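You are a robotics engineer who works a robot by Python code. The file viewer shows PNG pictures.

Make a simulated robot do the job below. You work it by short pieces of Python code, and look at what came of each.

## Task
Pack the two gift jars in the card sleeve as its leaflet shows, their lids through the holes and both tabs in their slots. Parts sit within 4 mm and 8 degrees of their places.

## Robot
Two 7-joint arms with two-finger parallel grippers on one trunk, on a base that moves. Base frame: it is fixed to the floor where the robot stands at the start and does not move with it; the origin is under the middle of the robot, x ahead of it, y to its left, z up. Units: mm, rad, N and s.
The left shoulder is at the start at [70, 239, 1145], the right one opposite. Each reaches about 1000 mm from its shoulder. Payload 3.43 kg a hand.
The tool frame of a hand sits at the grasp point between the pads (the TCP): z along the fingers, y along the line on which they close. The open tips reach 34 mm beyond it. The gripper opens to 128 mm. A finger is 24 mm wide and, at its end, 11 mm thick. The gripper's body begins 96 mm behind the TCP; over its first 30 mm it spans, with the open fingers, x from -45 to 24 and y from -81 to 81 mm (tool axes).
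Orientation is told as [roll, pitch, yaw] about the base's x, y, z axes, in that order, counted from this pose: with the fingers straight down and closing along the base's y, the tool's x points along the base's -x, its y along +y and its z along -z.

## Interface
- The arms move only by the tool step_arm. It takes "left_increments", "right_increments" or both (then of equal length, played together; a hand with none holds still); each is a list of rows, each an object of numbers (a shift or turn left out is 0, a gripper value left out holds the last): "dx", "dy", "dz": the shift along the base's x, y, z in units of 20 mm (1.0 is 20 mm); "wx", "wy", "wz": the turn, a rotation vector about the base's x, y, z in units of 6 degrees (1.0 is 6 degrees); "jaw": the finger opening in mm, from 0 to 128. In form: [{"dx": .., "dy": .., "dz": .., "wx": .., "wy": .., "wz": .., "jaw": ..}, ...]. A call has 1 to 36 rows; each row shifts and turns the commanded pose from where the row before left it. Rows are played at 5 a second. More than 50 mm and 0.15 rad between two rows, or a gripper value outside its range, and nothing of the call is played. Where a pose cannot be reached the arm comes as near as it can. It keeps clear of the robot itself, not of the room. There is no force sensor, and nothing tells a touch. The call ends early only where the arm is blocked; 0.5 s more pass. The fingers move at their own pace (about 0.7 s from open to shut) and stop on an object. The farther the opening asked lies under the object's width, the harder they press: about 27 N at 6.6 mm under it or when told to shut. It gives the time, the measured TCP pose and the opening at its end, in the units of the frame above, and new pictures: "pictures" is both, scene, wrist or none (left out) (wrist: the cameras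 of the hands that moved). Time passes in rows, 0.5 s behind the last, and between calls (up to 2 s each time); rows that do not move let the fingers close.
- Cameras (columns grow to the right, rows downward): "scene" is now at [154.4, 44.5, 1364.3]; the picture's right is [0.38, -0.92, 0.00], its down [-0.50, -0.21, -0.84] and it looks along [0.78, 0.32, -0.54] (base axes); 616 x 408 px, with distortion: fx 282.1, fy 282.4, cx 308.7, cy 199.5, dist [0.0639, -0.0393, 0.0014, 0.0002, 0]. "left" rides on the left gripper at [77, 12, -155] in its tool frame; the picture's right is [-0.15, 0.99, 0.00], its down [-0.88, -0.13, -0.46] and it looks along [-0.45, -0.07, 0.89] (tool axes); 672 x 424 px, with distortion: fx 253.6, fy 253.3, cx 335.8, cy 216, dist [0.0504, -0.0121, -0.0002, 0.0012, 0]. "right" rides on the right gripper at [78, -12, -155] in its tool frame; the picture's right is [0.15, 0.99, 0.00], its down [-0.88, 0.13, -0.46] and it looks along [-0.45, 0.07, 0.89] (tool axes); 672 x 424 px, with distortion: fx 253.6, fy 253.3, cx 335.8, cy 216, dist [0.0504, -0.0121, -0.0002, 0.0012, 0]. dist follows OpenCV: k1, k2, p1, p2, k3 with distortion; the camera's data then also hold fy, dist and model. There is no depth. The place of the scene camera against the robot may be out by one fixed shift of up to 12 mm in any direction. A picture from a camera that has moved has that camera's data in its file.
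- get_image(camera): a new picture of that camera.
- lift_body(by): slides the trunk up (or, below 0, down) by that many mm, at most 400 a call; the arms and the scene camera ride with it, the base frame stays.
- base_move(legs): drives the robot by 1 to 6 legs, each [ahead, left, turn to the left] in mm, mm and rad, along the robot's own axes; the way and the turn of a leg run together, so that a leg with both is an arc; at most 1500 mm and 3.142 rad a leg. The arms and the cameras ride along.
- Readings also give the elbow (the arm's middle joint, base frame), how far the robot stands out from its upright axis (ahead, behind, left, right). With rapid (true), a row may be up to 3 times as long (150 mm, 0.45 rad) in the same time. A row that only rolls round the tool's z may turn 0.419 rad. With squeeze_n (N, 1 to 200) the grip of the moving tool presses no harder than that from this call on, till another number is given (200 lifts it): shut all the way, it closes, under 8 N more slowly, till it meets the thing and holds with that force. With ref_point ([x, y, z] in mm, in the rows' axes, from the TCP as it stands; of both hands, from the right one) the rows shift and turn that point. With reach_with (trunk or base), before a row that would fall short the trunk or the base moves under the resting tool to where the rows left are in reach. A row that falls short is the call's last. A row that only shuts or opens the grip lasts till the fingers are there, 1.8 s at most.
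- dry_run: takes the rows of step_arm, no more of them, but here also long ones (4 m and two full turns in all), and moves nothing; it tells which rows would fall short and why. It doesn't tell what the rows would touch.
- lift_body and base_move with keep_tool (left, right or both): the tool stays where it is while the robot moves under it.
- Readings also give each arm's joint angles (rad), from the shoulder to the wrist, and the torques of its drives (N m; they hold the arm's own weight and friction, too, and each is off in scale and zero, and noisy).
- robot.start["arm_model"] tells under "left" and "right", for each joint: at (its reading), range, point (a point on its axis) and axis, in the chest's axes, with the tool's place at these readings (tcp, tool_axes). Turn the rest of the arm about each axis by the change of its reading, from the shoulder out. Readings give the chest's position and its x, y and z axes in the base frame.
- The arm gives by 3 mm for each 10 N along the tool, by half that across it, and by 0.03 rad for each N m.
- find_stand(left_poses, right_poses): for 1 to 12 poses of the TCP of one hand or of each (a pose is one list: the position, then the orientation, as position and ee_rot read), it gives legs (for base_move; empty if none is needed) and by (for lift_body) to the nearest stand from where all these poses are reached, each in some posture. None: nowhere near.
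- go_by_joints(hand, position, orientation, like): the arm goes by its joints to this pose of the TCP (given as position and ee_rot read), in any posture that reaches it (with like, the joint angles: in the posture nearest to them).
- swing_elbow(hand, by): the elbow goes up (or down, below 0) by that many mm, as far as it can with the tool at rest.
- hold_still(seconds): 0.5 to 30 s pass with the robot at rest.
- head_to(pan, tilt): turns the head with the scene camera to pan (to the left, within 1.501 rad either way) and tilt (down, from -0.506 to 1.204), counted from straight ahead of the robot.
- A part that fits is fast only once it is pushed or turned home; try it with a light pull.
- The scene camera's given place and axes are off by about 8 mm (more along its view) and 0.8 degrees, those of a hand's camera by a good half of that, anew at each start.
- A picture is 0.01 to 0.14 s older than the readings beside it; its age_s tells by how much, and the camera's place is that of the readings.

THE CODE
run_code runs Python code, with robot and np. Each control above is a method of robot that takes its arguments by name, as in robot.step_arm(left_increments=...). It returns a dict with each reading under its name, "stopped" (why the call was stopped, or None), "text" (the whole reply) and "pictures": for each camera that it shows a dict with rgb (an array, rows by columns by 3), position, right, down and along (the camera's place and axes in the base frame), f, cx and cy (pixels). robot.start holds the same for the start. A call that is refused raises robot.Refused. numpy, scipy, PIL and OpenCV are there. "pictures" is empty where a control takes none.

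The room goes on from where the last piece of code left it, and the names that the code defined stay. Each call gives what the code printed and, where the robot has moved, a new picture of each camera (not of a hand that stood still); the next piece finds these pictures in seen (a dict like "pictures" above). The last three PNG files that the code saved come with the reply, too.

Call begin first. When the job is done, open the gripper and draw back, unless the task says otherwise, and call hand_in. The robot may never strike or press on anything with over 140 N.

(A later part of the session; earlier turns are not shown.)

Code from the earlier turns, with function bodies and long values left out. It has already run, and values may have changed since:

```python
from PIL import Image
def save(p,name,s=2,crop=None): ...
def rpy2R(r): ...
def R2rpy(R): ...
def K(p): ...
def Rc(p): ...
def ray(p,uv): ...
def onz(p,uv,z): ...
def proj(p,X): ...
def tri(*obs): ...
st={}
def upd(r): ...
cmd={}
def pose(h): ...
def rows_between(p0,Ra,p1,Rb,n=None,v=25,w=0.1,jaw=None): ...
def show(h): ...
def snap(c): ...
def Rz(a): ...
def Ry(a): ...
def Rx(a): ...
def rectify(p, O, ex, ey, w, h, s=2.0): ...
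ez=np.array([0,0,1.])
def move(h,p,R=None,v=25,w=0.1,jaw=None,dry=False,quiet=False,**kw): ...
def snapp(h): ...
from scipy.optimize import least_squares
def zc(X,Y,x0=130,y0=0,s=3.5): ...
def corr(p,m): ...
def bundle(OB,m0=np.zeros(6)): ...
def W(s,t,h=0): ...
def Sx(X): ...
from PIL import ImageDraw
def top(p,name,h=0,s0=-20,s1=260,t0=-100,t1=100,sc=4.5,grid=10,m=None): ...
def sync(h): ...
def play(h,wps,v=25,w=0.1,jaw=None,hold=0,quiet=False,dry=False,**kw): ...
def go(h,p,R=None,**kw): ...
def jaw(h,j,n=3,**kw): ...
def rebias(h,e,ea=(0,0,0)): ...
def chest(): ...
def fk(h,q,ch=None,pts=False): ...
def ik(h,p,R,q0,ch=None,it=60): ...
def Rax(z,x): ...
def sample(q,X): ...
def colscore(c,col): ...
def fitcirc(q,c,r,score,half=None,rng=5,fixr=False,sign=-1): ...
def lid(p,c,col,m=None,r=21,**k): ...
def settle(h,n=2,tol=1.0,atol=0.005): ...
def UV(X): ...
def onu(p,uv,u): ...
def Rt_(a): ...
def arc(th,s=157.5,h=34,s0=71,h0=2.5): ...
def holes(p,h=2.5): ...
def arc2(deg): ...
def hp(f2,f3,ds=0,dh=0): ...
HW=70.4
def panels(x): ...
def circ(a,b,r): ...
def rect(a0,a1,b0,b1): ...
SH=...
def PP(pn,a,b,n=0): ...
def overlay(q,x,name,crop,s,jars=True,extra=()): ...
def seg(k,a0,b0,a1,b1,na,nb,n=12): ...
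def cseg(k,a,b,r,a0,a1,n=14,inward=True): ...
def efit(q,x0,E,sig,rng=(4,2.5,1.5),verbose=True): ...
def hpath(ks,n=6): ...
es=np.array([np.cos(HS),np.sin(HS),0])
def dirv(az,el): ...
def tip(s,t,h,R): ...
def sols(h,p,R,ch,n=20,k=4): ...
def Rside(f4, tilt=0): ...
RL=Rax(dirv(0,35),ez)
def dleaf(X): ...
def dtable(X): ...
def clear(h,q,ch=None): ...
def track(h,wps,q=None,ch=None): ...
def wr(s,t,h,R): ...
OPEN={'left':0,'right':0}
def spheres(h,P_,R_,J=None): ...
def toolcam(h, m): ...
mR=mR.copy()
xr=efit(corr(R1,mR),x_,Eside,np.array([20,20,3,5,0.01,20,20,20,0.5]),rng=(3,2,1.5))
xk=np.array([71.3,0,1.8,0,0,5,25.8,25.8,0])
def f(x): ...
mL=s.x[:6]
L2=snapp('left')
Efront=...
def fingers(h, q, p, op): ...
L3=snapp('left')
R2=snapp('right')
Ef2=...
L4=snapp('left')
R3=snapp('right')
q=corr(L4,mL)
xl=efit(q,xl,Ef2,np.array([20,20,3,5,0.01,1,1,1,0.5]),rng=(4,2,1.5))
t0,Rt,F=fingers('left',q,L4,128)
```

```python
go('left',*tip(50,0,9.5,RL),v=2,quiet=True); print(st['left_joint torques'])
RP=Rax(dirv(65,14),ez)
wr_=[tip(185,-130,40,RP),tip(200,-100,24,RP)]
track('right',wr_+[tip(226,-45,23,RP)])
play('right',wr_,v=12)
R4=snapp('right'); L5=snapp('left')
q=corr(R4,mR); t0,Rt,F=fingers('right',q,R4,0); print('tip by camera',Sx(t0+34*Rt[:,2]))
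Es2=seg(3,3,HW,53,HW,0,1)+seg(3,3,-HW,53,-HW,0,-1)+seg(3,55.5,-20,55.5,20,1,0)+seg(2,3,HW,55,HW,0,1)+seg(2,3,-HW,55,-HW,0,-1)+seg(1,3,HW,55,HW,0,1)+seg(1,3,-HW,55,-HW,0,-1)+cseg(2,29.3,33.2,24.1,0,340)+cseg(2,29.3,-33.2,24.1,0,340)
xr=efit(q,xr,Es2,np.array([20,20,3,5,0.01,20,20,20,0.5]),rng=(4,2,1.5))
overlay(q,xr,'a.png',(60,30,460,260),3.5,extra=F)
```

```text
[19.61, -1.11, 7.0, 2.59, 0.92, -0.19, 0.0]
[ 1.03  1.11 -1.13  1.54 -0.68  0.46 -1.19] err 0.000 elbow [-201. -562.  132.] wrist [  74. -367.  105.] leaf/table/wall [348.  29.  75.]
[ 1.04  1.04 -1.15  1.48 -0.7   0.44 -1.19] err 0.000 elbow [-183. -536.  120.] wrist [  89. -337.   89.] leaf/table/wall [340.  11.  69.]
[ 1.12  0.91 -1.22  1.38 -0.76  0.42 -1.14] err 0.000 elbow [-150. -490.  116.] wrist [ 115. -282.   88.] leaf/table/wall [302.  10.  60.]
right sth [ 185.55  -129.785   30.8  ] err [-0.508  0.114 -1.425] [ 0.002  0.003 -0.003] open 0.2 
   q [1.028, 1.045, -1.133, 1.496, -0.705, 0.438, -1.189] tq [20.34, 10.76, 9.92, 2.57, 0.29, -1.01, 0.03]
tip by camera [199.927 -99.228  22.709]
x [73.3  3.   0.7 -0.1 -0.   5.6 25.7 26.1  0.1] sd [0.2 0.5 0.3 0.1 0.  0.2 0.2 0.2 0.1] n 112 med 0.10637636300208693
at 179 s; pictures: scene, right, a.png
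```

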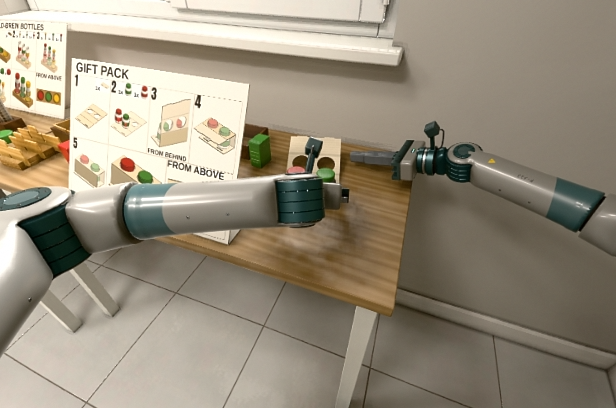

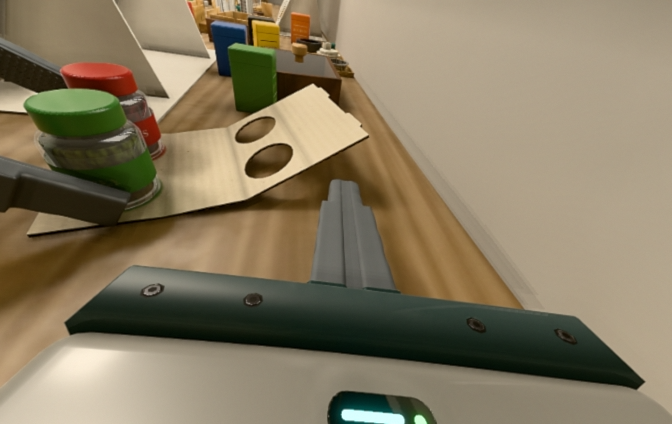

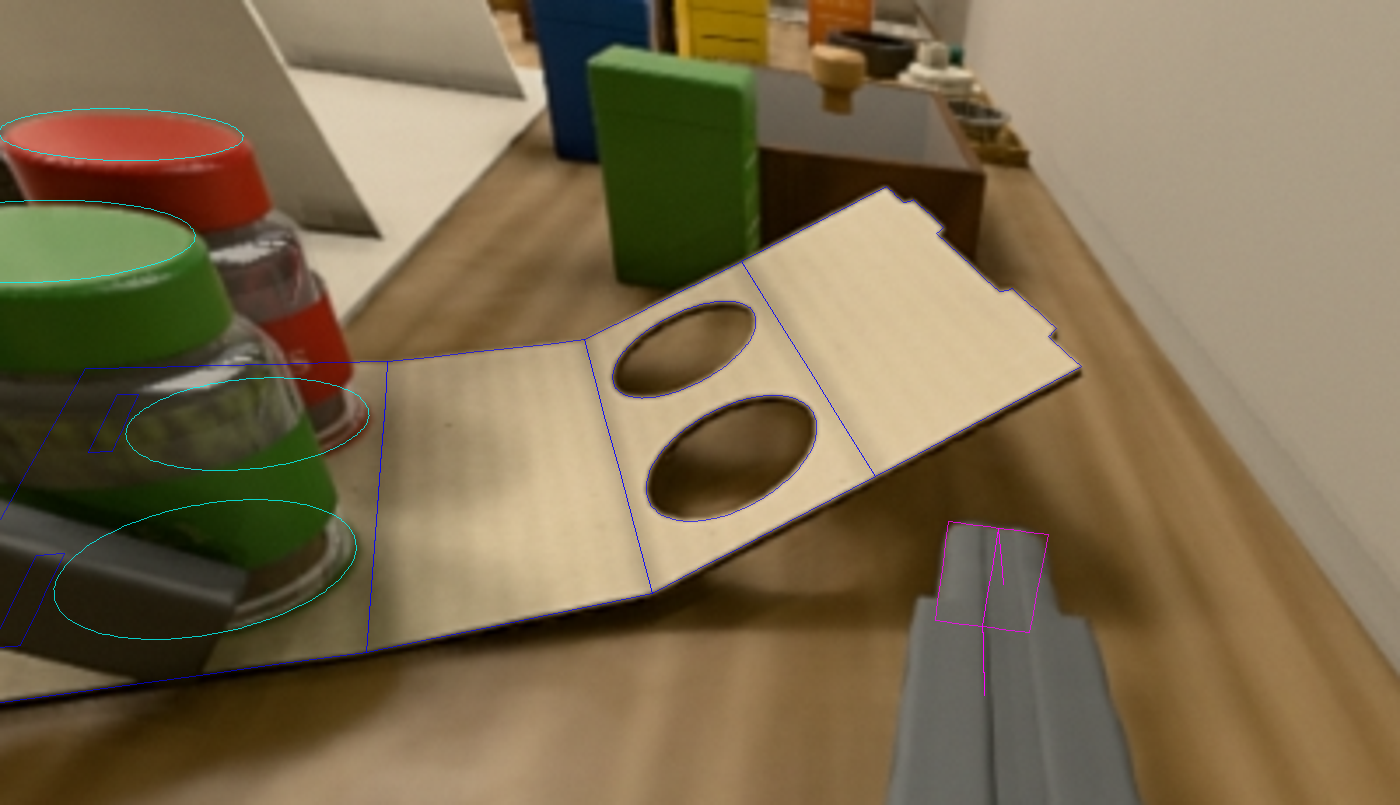

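```python
def push(thd):
    f=np.clip((thd-30)/60,0,1); az=65+22*f; el=14*(1-np.clip((thd-15)/45,0,1))
    R=Rax(dirv(az,el),ez); th=np.radians(thd)
    cr=W(73+144*np.cos(th),-68,1+144*np.sin(th))      # where the finger crosses the card's edge
    return cr+R[:,2]*(28-34),R
print(Sx(push(11.8)[0]+34*push(11.8)[1][:,2]))
track('right',[push(a) for a in (11.8,30,50,70,90,105)])
go('right',*push(11.8),v=8)
play('right',[push(a) for a in np.arange(13,55.1,2)])
R5=snapp('right'); L6=snapp('left')
save(L6,'a.png',3,(130,0,530,280))
```

```text
[225.439 -43.377  23.674]
[ 1.12  0.91 -1.21  1.39 -0.77  0.42 -1.13] err 0.000 elbow [-150. -490.  116.] wrist [ 115. -281.   89.] leaf/table/wall [300.  11.  61.]
[ 1.11  0.95 -1.16  1.49 -0.74  0.37 -1.12] err 0.000 elbow [-159. -506.  121.] wrist [  97. -284.  112.] leaf/table/wall [285.  15.  63.]
[ 1.01  0.95 -0.98  1.52 -0.61  0.51 -1.27] err 0.000 elbow [-170. -511.  102.] wrist [  92. -298.  124.] leaf/table/wall [257.  46.  78.]
[ 0.96  0.98 -0.9   1.58 -0.54  0.62 -1.32] err 0.000 elbow [-179. -522.   99.] wrist [  79. -306.  136.] leaf/table/wall [218.  70.  94.]
[ 0.94  1.01 -0.88  1.66 -0.5   0.7  -1.33] err 0.000 elbow [-188. -535.  102.] wrist [  60. -310.  145.] leaf/table/wall [189.  87. 121.]
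[ 0.88  1.07 -0.87  1.79 -0.49  0.62 -1.33] err 0.000 elbow [-206. -555.  103.] wrist [  23. -310.  140.] leaf/table/wall [177.  90. 154.]
right sth [211.904 -73.288  32.2  ] err [ 0.407 -0.012  0.301] [ 0.004  0.005 -0.004] open 0.2 
   q [1.107, 0.92, -1.196, 1.398, -0.768, 0.414, -1.127] tq [22.63, 8.03, 9.89, 1.88, 0.33, -0.99, 0.05]
right sth [154.39  -72.998 119.6  ] err [0.432 0.772 0.479] [ 0.003  0.001 -0.007] open 0.2 
   q [0.965, 0.958, -0.911, 1.536, -0.599, 0.543, -1.292] tq [20.76, 9.84, 10.63, 2.93, 0.61, -0.51, -0.07]
at 186 s; pictures: scene, right, a.png
```

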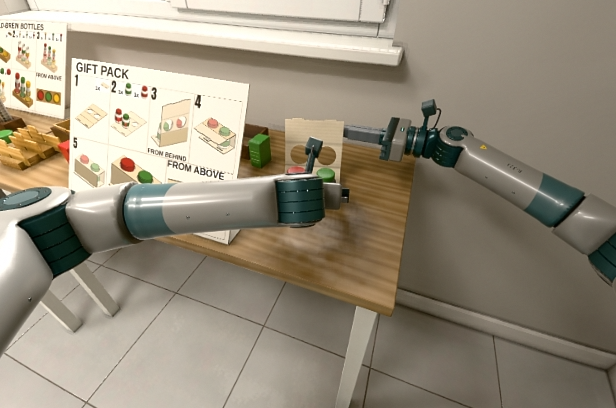

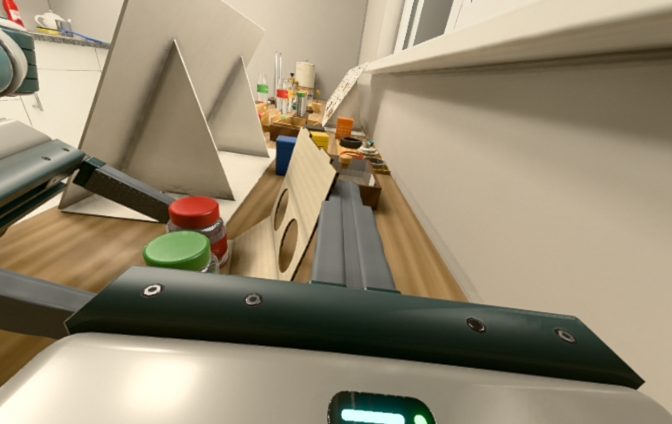

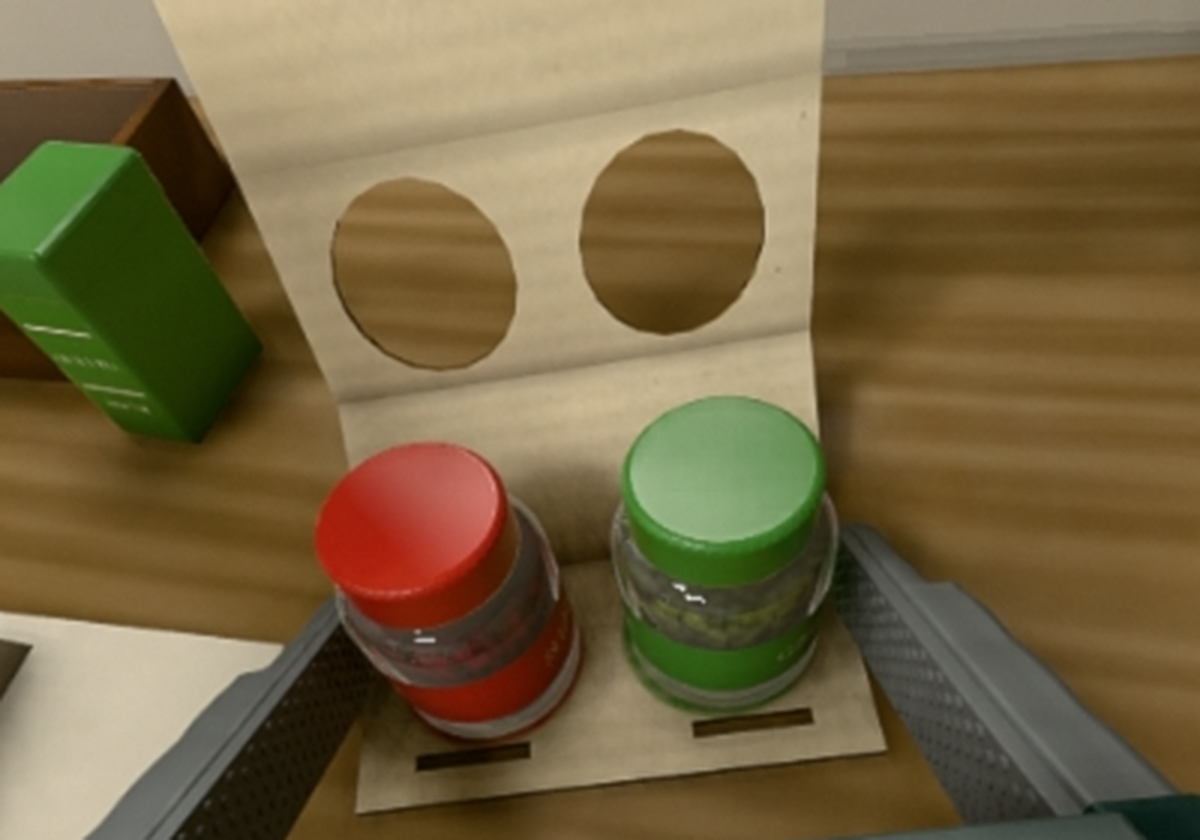

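```python
Ef3=seg(2,3,HW,55,HW,0,1)+seg(2,3,-HW,55,-HW,0,-1)+seg(3,2,HW,20,HW,0,1,5)+seg(3,2,-HW,12,-HW,0,-1,4)+seg(1,40,HW,55,HW,0,1,5)+seg(1,40,-HW,55,-HW,0,-1,5)+seg(0,0,-65,0,65,-1,0)+seg(0,2,HW,14,HW,0,1,4)+seg(0,2,-HW,20,-HW,0,-1,5)+cseg(2,29.3,33.2,24.1,0,340)+cseg(2,29.3,-33.2,24.1,0,340)
sg2=np.array([3,3,2,2,0.01,20,20,20,0.5])
q=corr(L6,mL); xl=efit(q,[74.5,1.3,0.6,-0.3,0,40,71,73,-0.3],Ef3,sg2,rng=(10,7,4,2,1.5))
overlay(q,xl,'b.png',(130,0,530,280),3)
play('right',[push(a) for a in np.arange(57,90.1,2.2)])
R6=snapp('right'); L7=snapp('left')
x0=xl.copy(); x0[5:8]+=35
q=corr(L7,mL); overlay(q,x0,'a.png',(100,0,540,280),3)
```

```text
x [73.3  1.2 -0.8 -0.2 -0.  37.6 74.2 92.6 -0.3] sd [0.1 0.1 0.2 0.1 0.  0.4 0.3 1.3 0.1] n 91 med 0.19534269339626428
right sth [ 75.36 -74.21 144.8 ] err [ 2.674 -0.219 -0.2  ] [ 0.003  0.005 -0.003] open 0.2 
   q [0.932, 1.021, -0.871, 1.658, -0.489, 0.705, -1.333] tq [18.57, 12.02, 10.04, 2.82, 0.79, -0.5, -0.16]
at 189 s; pictures: scene, right, b.png, a.png
```

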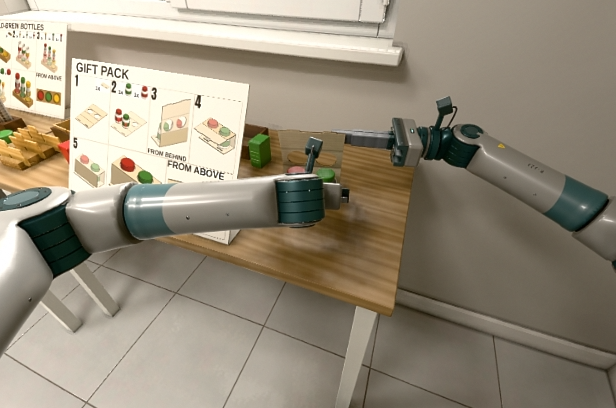

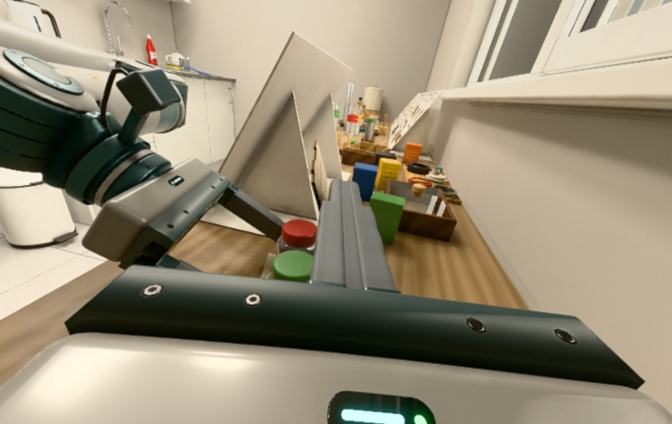

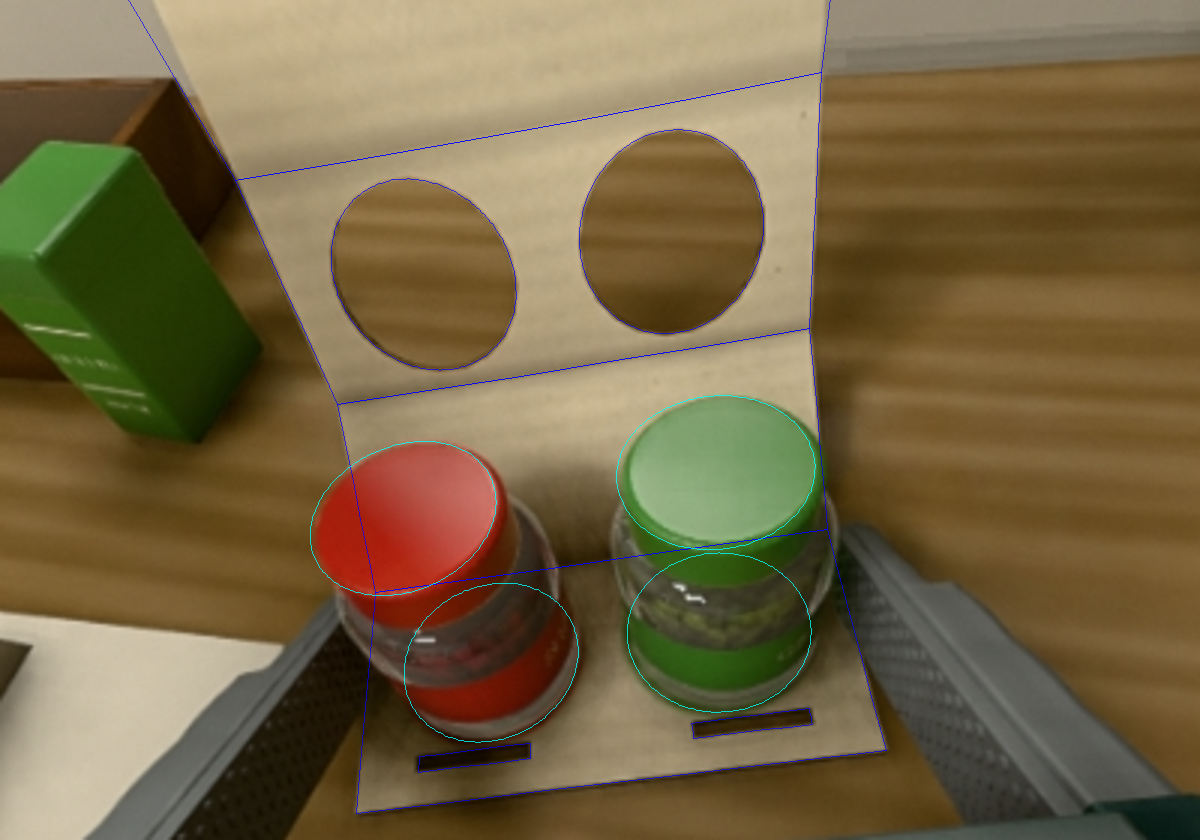

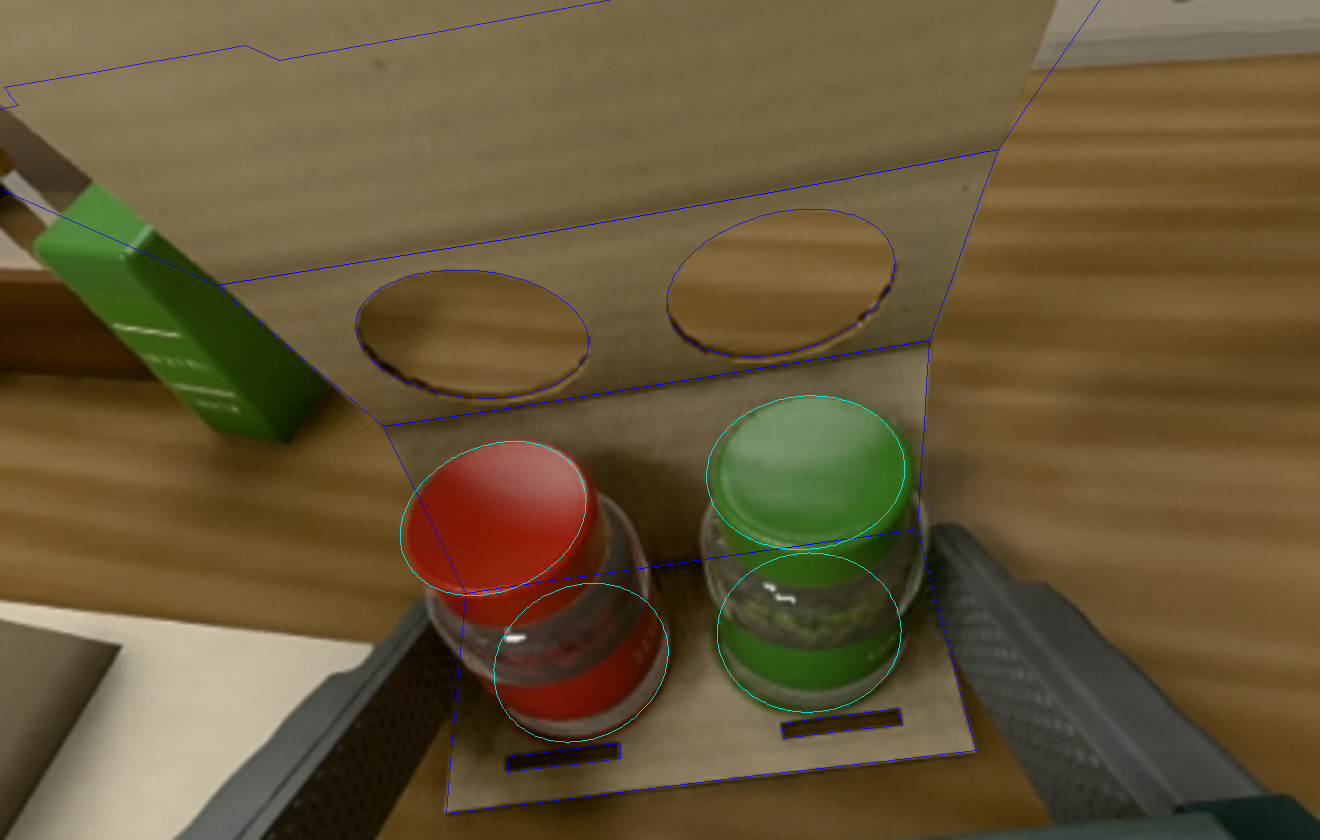

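```python
def lidpx(p):
    a=p['rgb'].astype(float); out=[]
    for col,thr,box in (('r',0.33,(225,140,310,200)),('g',0.09,(330,125,415,195))):
        m=colscore(a[box[1]:box[3],box[0]:box[2]],col)>thr; yy,xx=np.nonzero(m); out.append((xx.mean()+box[0],yy.mean()+box[1],m.sum()))
    return np.round(out,1).tolist()
print(lidpx(L6),lidpx(L7))
play('right',[push(a) for a in np.arange(92,104.1,2)])
L8=snapp('left'); print(lidpx(L8))
x0=xl.copy(); x0[5:8]=[86.6,123.2,126.5]
q=corr(L8,mL); overlay(q,x0,'a.png',(60,0,580,280),2.8)
```

```text
[[262.6, 182.1, 1747.0], [377.8, 170.8, 1563.0]] [[265.4, 180.7, 2028.0], [372.8, 169.3, 2569.0]]
right sth [ 38.196 -72.875 140.7  ] err [ 0.347  1.117 -0.023] [ 0.003  0.004 -0.003] open 0.2 
   q [0.871, 1.073, -0.852, 1.787, -0.483, 0.627, -1.335] tq [17.15, 13.33, 10.02, 2.74, 0.64, -0.48, 0.05]
[[262.3, 182.0, 1677.0], [373.8, 178.5, 1081.0]]
at 191 s; pictures: scene, right, a.png
```

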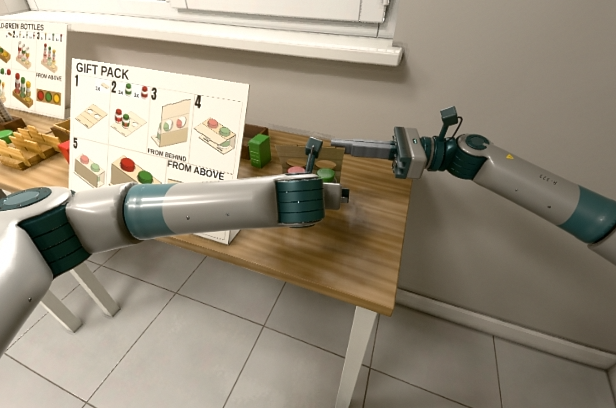

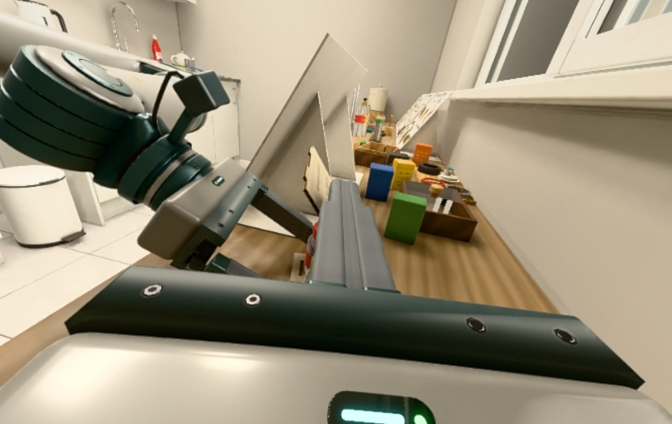

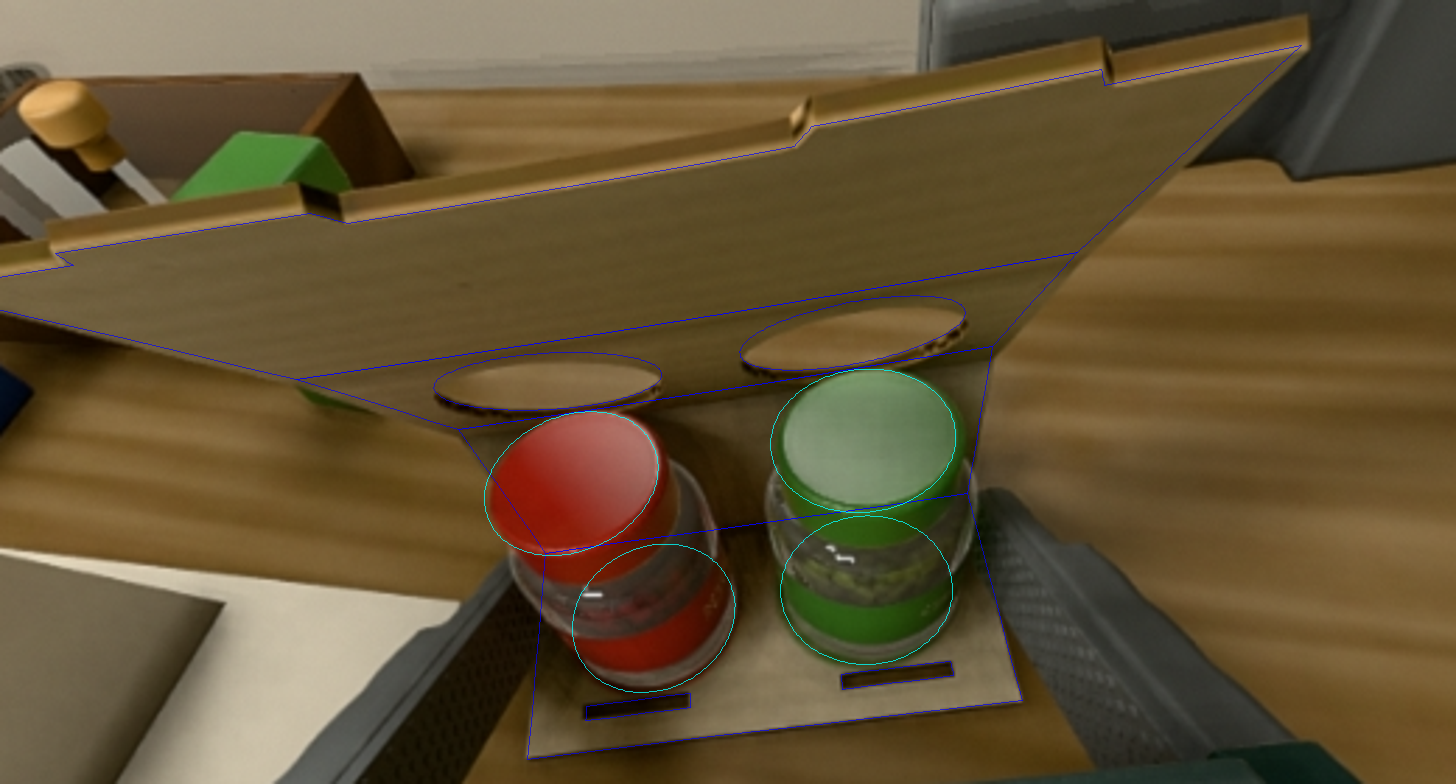

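```python
TK=3.0; LEN=[70.8,57.0,59.0,55.5]
SH[2]=[rect(0,LEN[2],-HW,HW),circ(29.5,33.2,24.1),circ(29.5,-33.2,24.1)]
def overlay(q,x,name,crop,s,jars=True,extra=(),faces=(1,1,1,1)):
    a=q['rgb'][crop[1]:crop[3],crop[0]:crop[2]]
    im=Image.fromarray(a).resize((int(a.shape[1]*s),int(a.shape[0]*s)),Image.BICUBIC); d=ImageDraw.Draw(im,'RGBA')
    def line(X,c):
        X=np.concatenate([np.linspace(X[i],X[i+1],6) for i in range(len(X)-1)])
        if (((X-q['position'])@q['along'])<10).any(): return
        uv=(proj(q,X)-crop[:2]+.5)*s; d.line([tuple(u) for u in uv],fill=c)
    if x is not None:
        pn=panels(x)
        for p_,sh,fc in zip(pn,SH,faces):
            for poly in sh:
                for f_ in ((1,-1) if fc==0 else (fc,)): line(PP(p_,poly[:,0],poly[:,1],f_*TK/2),(0,0,255,170))
        if jars:
            for t in (33.2,-33.2):
                for r_,n in ((20.3,70),(26,2.5)):
                    c=circ(41.5,t,r_); line(PP(pn[0],c[:,0],c[:,1],n),(0,255,255,200))
    for X in extra: line(np.array(X),(255,0,255,200))
    im.save(name)
def kfit(q,x0,kps,sig,px=0.5):
    x0=np.array(x0,float)
    def f(x):
        pn=panels(x); X=np.array([PP(pn[k],a,b,n) for (k,a,b,n),_ in kps])
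        return np.r_[((proj(q,X)-np.array([uv for _,uv in kps]))/px).ravel(),(x-x0)/sig]
    s=least_squares(f,x0,loss='soft_l1'); print('x',s.x.round(1),'res px',(s.fun[:2*len(kps)]*px).round(1)); return s.x
z_=lambda X,Y:zc(X,Y,60,0,2.8)
kps=[((0,0,HW,1.5),z_(528,757)),((0,0,-HW,1.5),z_(1021,700)),((3,55.5,-HW,1.5),z_(1306,46)),((3,55.5,-HW,-1.5),z_(1307,15)),((3,55.5,23.3,1.5),z_(346,222)),((3,55.5,23.3,-1.5),z_(338,193)),((3,55.5,-23.3,1.5),z_(793,143)),((3,55.5,53,1.5),z_(68,262)),((2,1.5,-HW,1.5),z_(993,346)),((2,1.5,HW,1.5),z_(460,430)),((2,29.5,33.2,1.5),z_(548,382)),((2,29.5,-33.2,1.5),z_(853,333)),((0,11.75,38,1.5),z_(637,706)),((0,11.75,-38,1.5),z_(897,675))]
xl8=kfit(corr(L8,mL),[73.3,1.2,-2,-0.2,0,86,123,126,0],kps,np.array([3,3,3,2,0.01,20,20,20,0.5]))
play('right',[push(a) for a in (105.5,107,108.5,109.5)])
L9=snapp('left')
x0=xl8.copy(); x0[5:8]+=5.5
overlay(corr(L9,mL),x0,'a.png',(60,40,580,300),2.8)
```

```text
x [ 72.7   1.    0.1  -0.5   0.   85.5 120.8 128.5  -0.2] res px [-1.6  0.2  1.2  0.1 -0.   0.1 -0.2 -2.3 -0.3 -0.  -0.3 -1.2  0.7  1.2  0.9  0.7  0.8  0.6 -1.4 -0.2  1.7 -0.3 -0.8  0.8 -0.6 -0.3 -0.1 -0.3]
right sth [ 25.366 -73.059 135.9  ] err [ 0.748  0.933 -0.84 ] [ 0.003  0.005 -0.002] open 0.2 
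   q [0.843, 1.089, -0.845, 1.833, -0.48, 0.599, -1.342] tq [16.41, 13.58, 10.41, 2.94, 0.62, -0.61, -0.13]
at 192 s; pictures: scene, right, a.png
```

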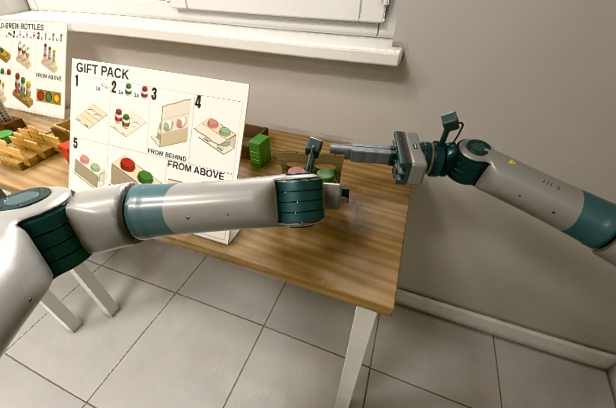

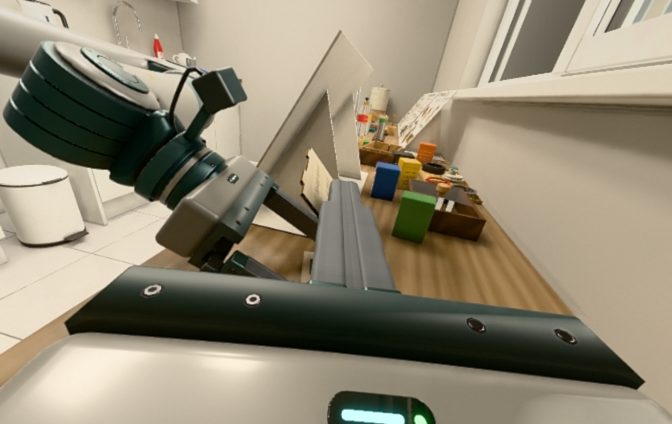

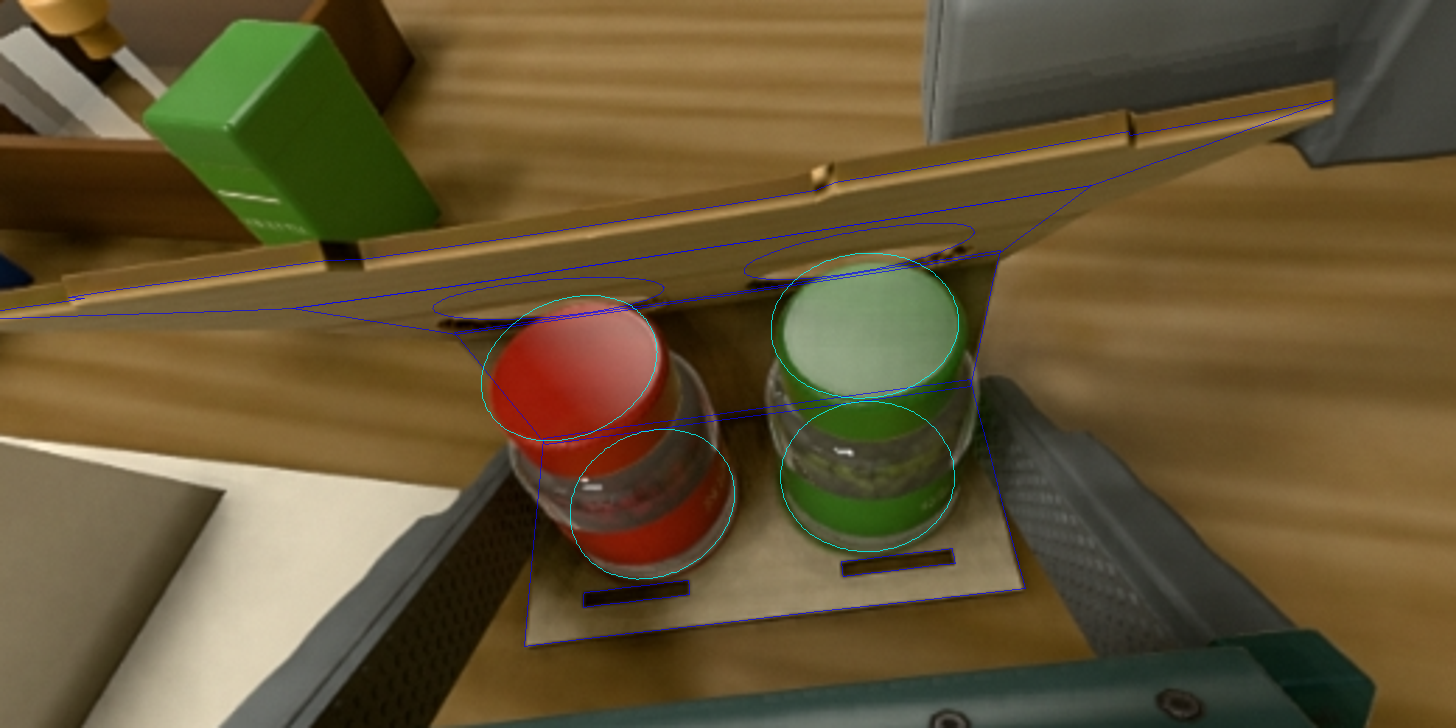

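```python
def d2(a): a=np.radians(a); return np.cos(a)*es+np.sin(a)*ez
def cpt(f3): return 59*d2(f3)+29*d2(f3+6.5)
pp0,Rp0=cmd['right']
def push4(f3): return pp0+cpt(f3)-cpt(127),Rp0
track('right',[push4(a) for a in (140,160,180)])
play('right',[push4(a) for a in np.arange(128.5,139.1,1.5)])
L10=snapp('left'); save(L10,'a.png',2.8,(60,40,580,300))
play('left',[tip(50,0,14,RL),tip(48,0,20,RL)],v=3,quiet=True)
play('left',[tip(0,0,28,RL),tip(-70,0,50,RL)],v=10)
L11=snapp('left')
x0=[73,1.3,0.5,-0.3,0,91,139,145.5,0]
overlay(corr(L11,mL),x0,'b.png',(200,20,480,240),4.5)
```

```text
[ 0.8   1.09 -0.85  1.87 -0.48  0.57 -1.37] err 0.000 elbow [-221. -566.   95.] wrist [  -2. -310.  123.] leaf/table/wall [174.  73. 198.]
[ 0.72  1.09 -0.82  1.89 -0.47  0.55 -1.43] err 0.000 elbow [-232. -570.   82.] wrist [ -16. -310.   96.] leaf/table/wall [175.  46. 211.]
[ 0.65  1.07 -0.81  1.87 -0.46  0.56 -1.5 ] err 0.000 elbow [-239. -568.   66.] wrist [ -20. -310.   65.] leaf/table/wall [178.  15. 223.]
right sth [ 10.377 -72.081 123.4  ] err [-1.282  1.911 -0.318] [ 0.003  0.005 -0.002] open 0.2 
   q [0.791, 1.1, -0.829, 1.873, -0.473, 0.574, -1.374] tq [14.62, 14.03, 9.61, 2.71, 0.31, -0.63, -0.1]
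left sth [-96.042  -0.992  66.4  ] err [ 1.809 -0.992 -3.102] [-0.002  0.001 -0.007] open 127.8 
   q [1.415, 0.103, -1.52, 2.211, 0.496, -1.805, -1.555] tq [22.24, -2.88, 9.81, 2.55, -0.71, -0.22, 0.01]
at 199 s; pictures: scene, right, left, a.png, b.png
```

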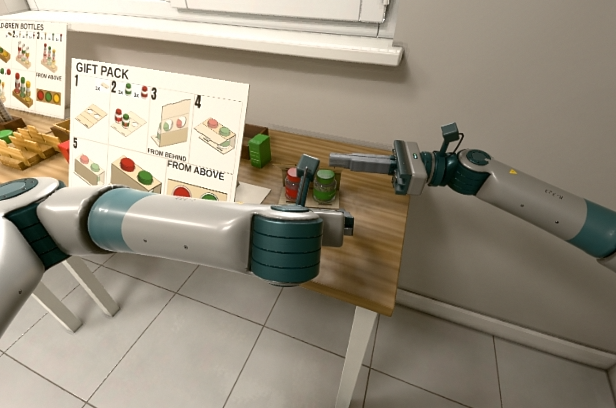

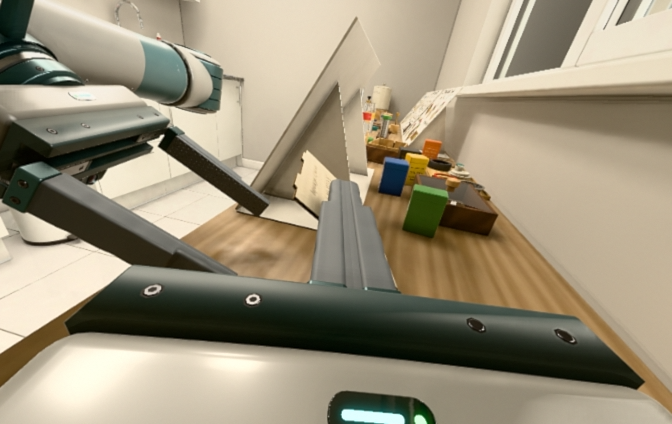

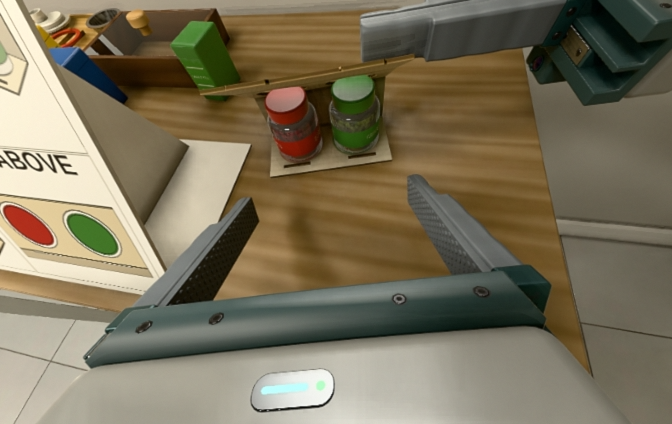

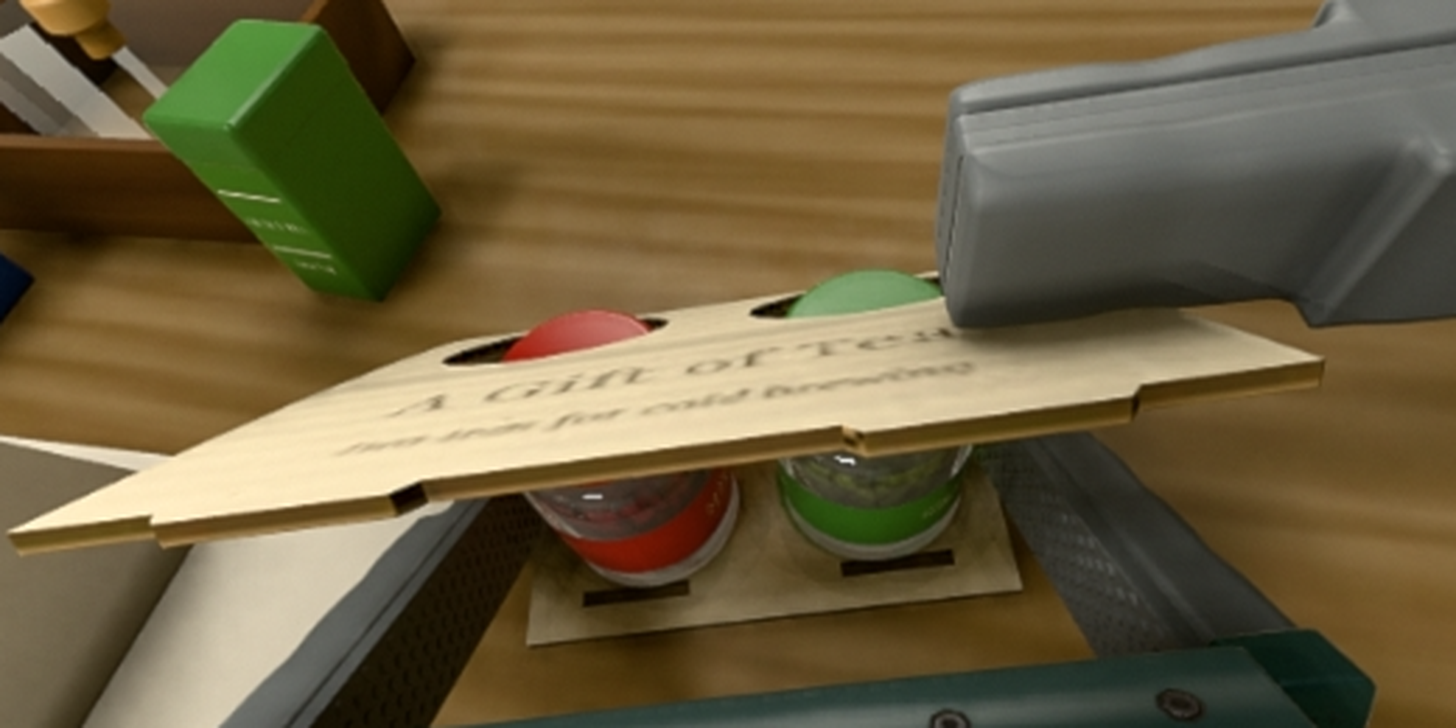

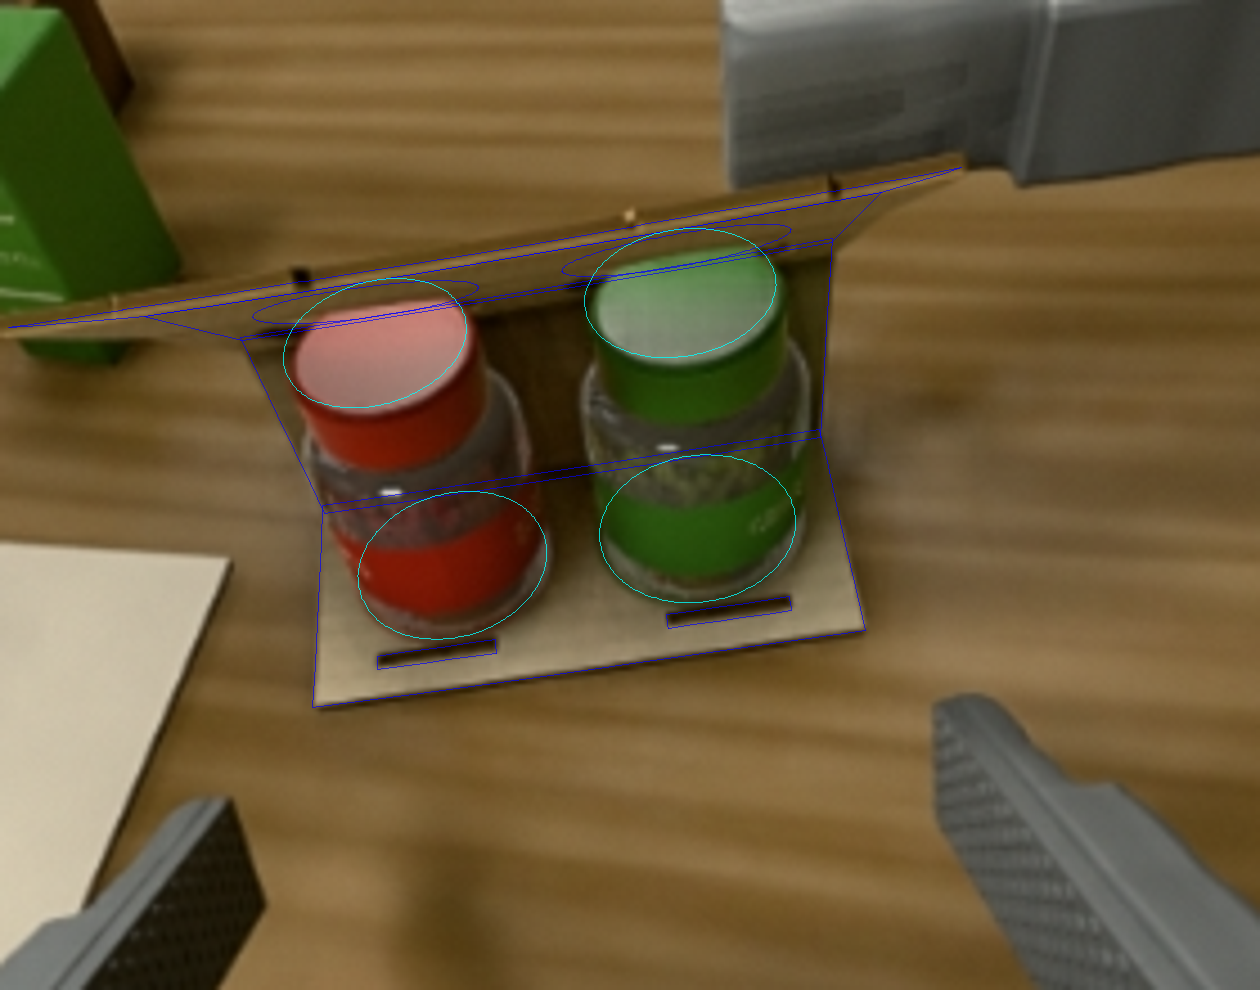

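```python
show('left'); show('right')
go('left',*tip(-85,0,60,RL),v=10,quiet=True)
play('right',[push4(a) for a in np.arange(140.5,160.1,1.5)])
L12=snapp('left')
x0=[73,1.3,0.5,-0.3,0,90.5,160,166.5,0]
overlay(corr(L12,mL),x0,'a.png',(200,30,480,230),4.8,faces=(1,1,-1,-1))
save(L12,'b.png',4.8,(200,30,480,230))
```

```text
left [495.5 316.7 827.4] [ 0.001  0.958 -2.448] open 127.8 q [1.415, 0.103, -1.52, 2.211, 0.496, -1.805, -1.555] tq [22.24, -2.88, 9.81, 2.55, -0.71, -0.22, 0.01] elb [155.9, 470.4, 931.2]
right [622.7 331.  883.9] [-2.735  1.566  2.623] open 0.2 q [0.791, 1.101, -0.829, 1.873, -0.473, 0.572, -1.374] tq [16.08, 14.3, 9.17, 2.1, 0.46, -0.61, -0.09] elb [758.5, -194.3, 856.5]
right sth [ -4.454 -72.935  94.5  ] err [-0.9    1.057 -1.034] [ 0.002  0.003 -0.002] open 0.2 
   q [0.702, 1.098, -0.803, 1.899, -0.463, 0.555, -1.438] tq [13.78, 13.87, 9.28, 2.54, 0.3, -0.58, -0.05]
at 203 s; pictures: scene, right, left, a.png, b.png
```

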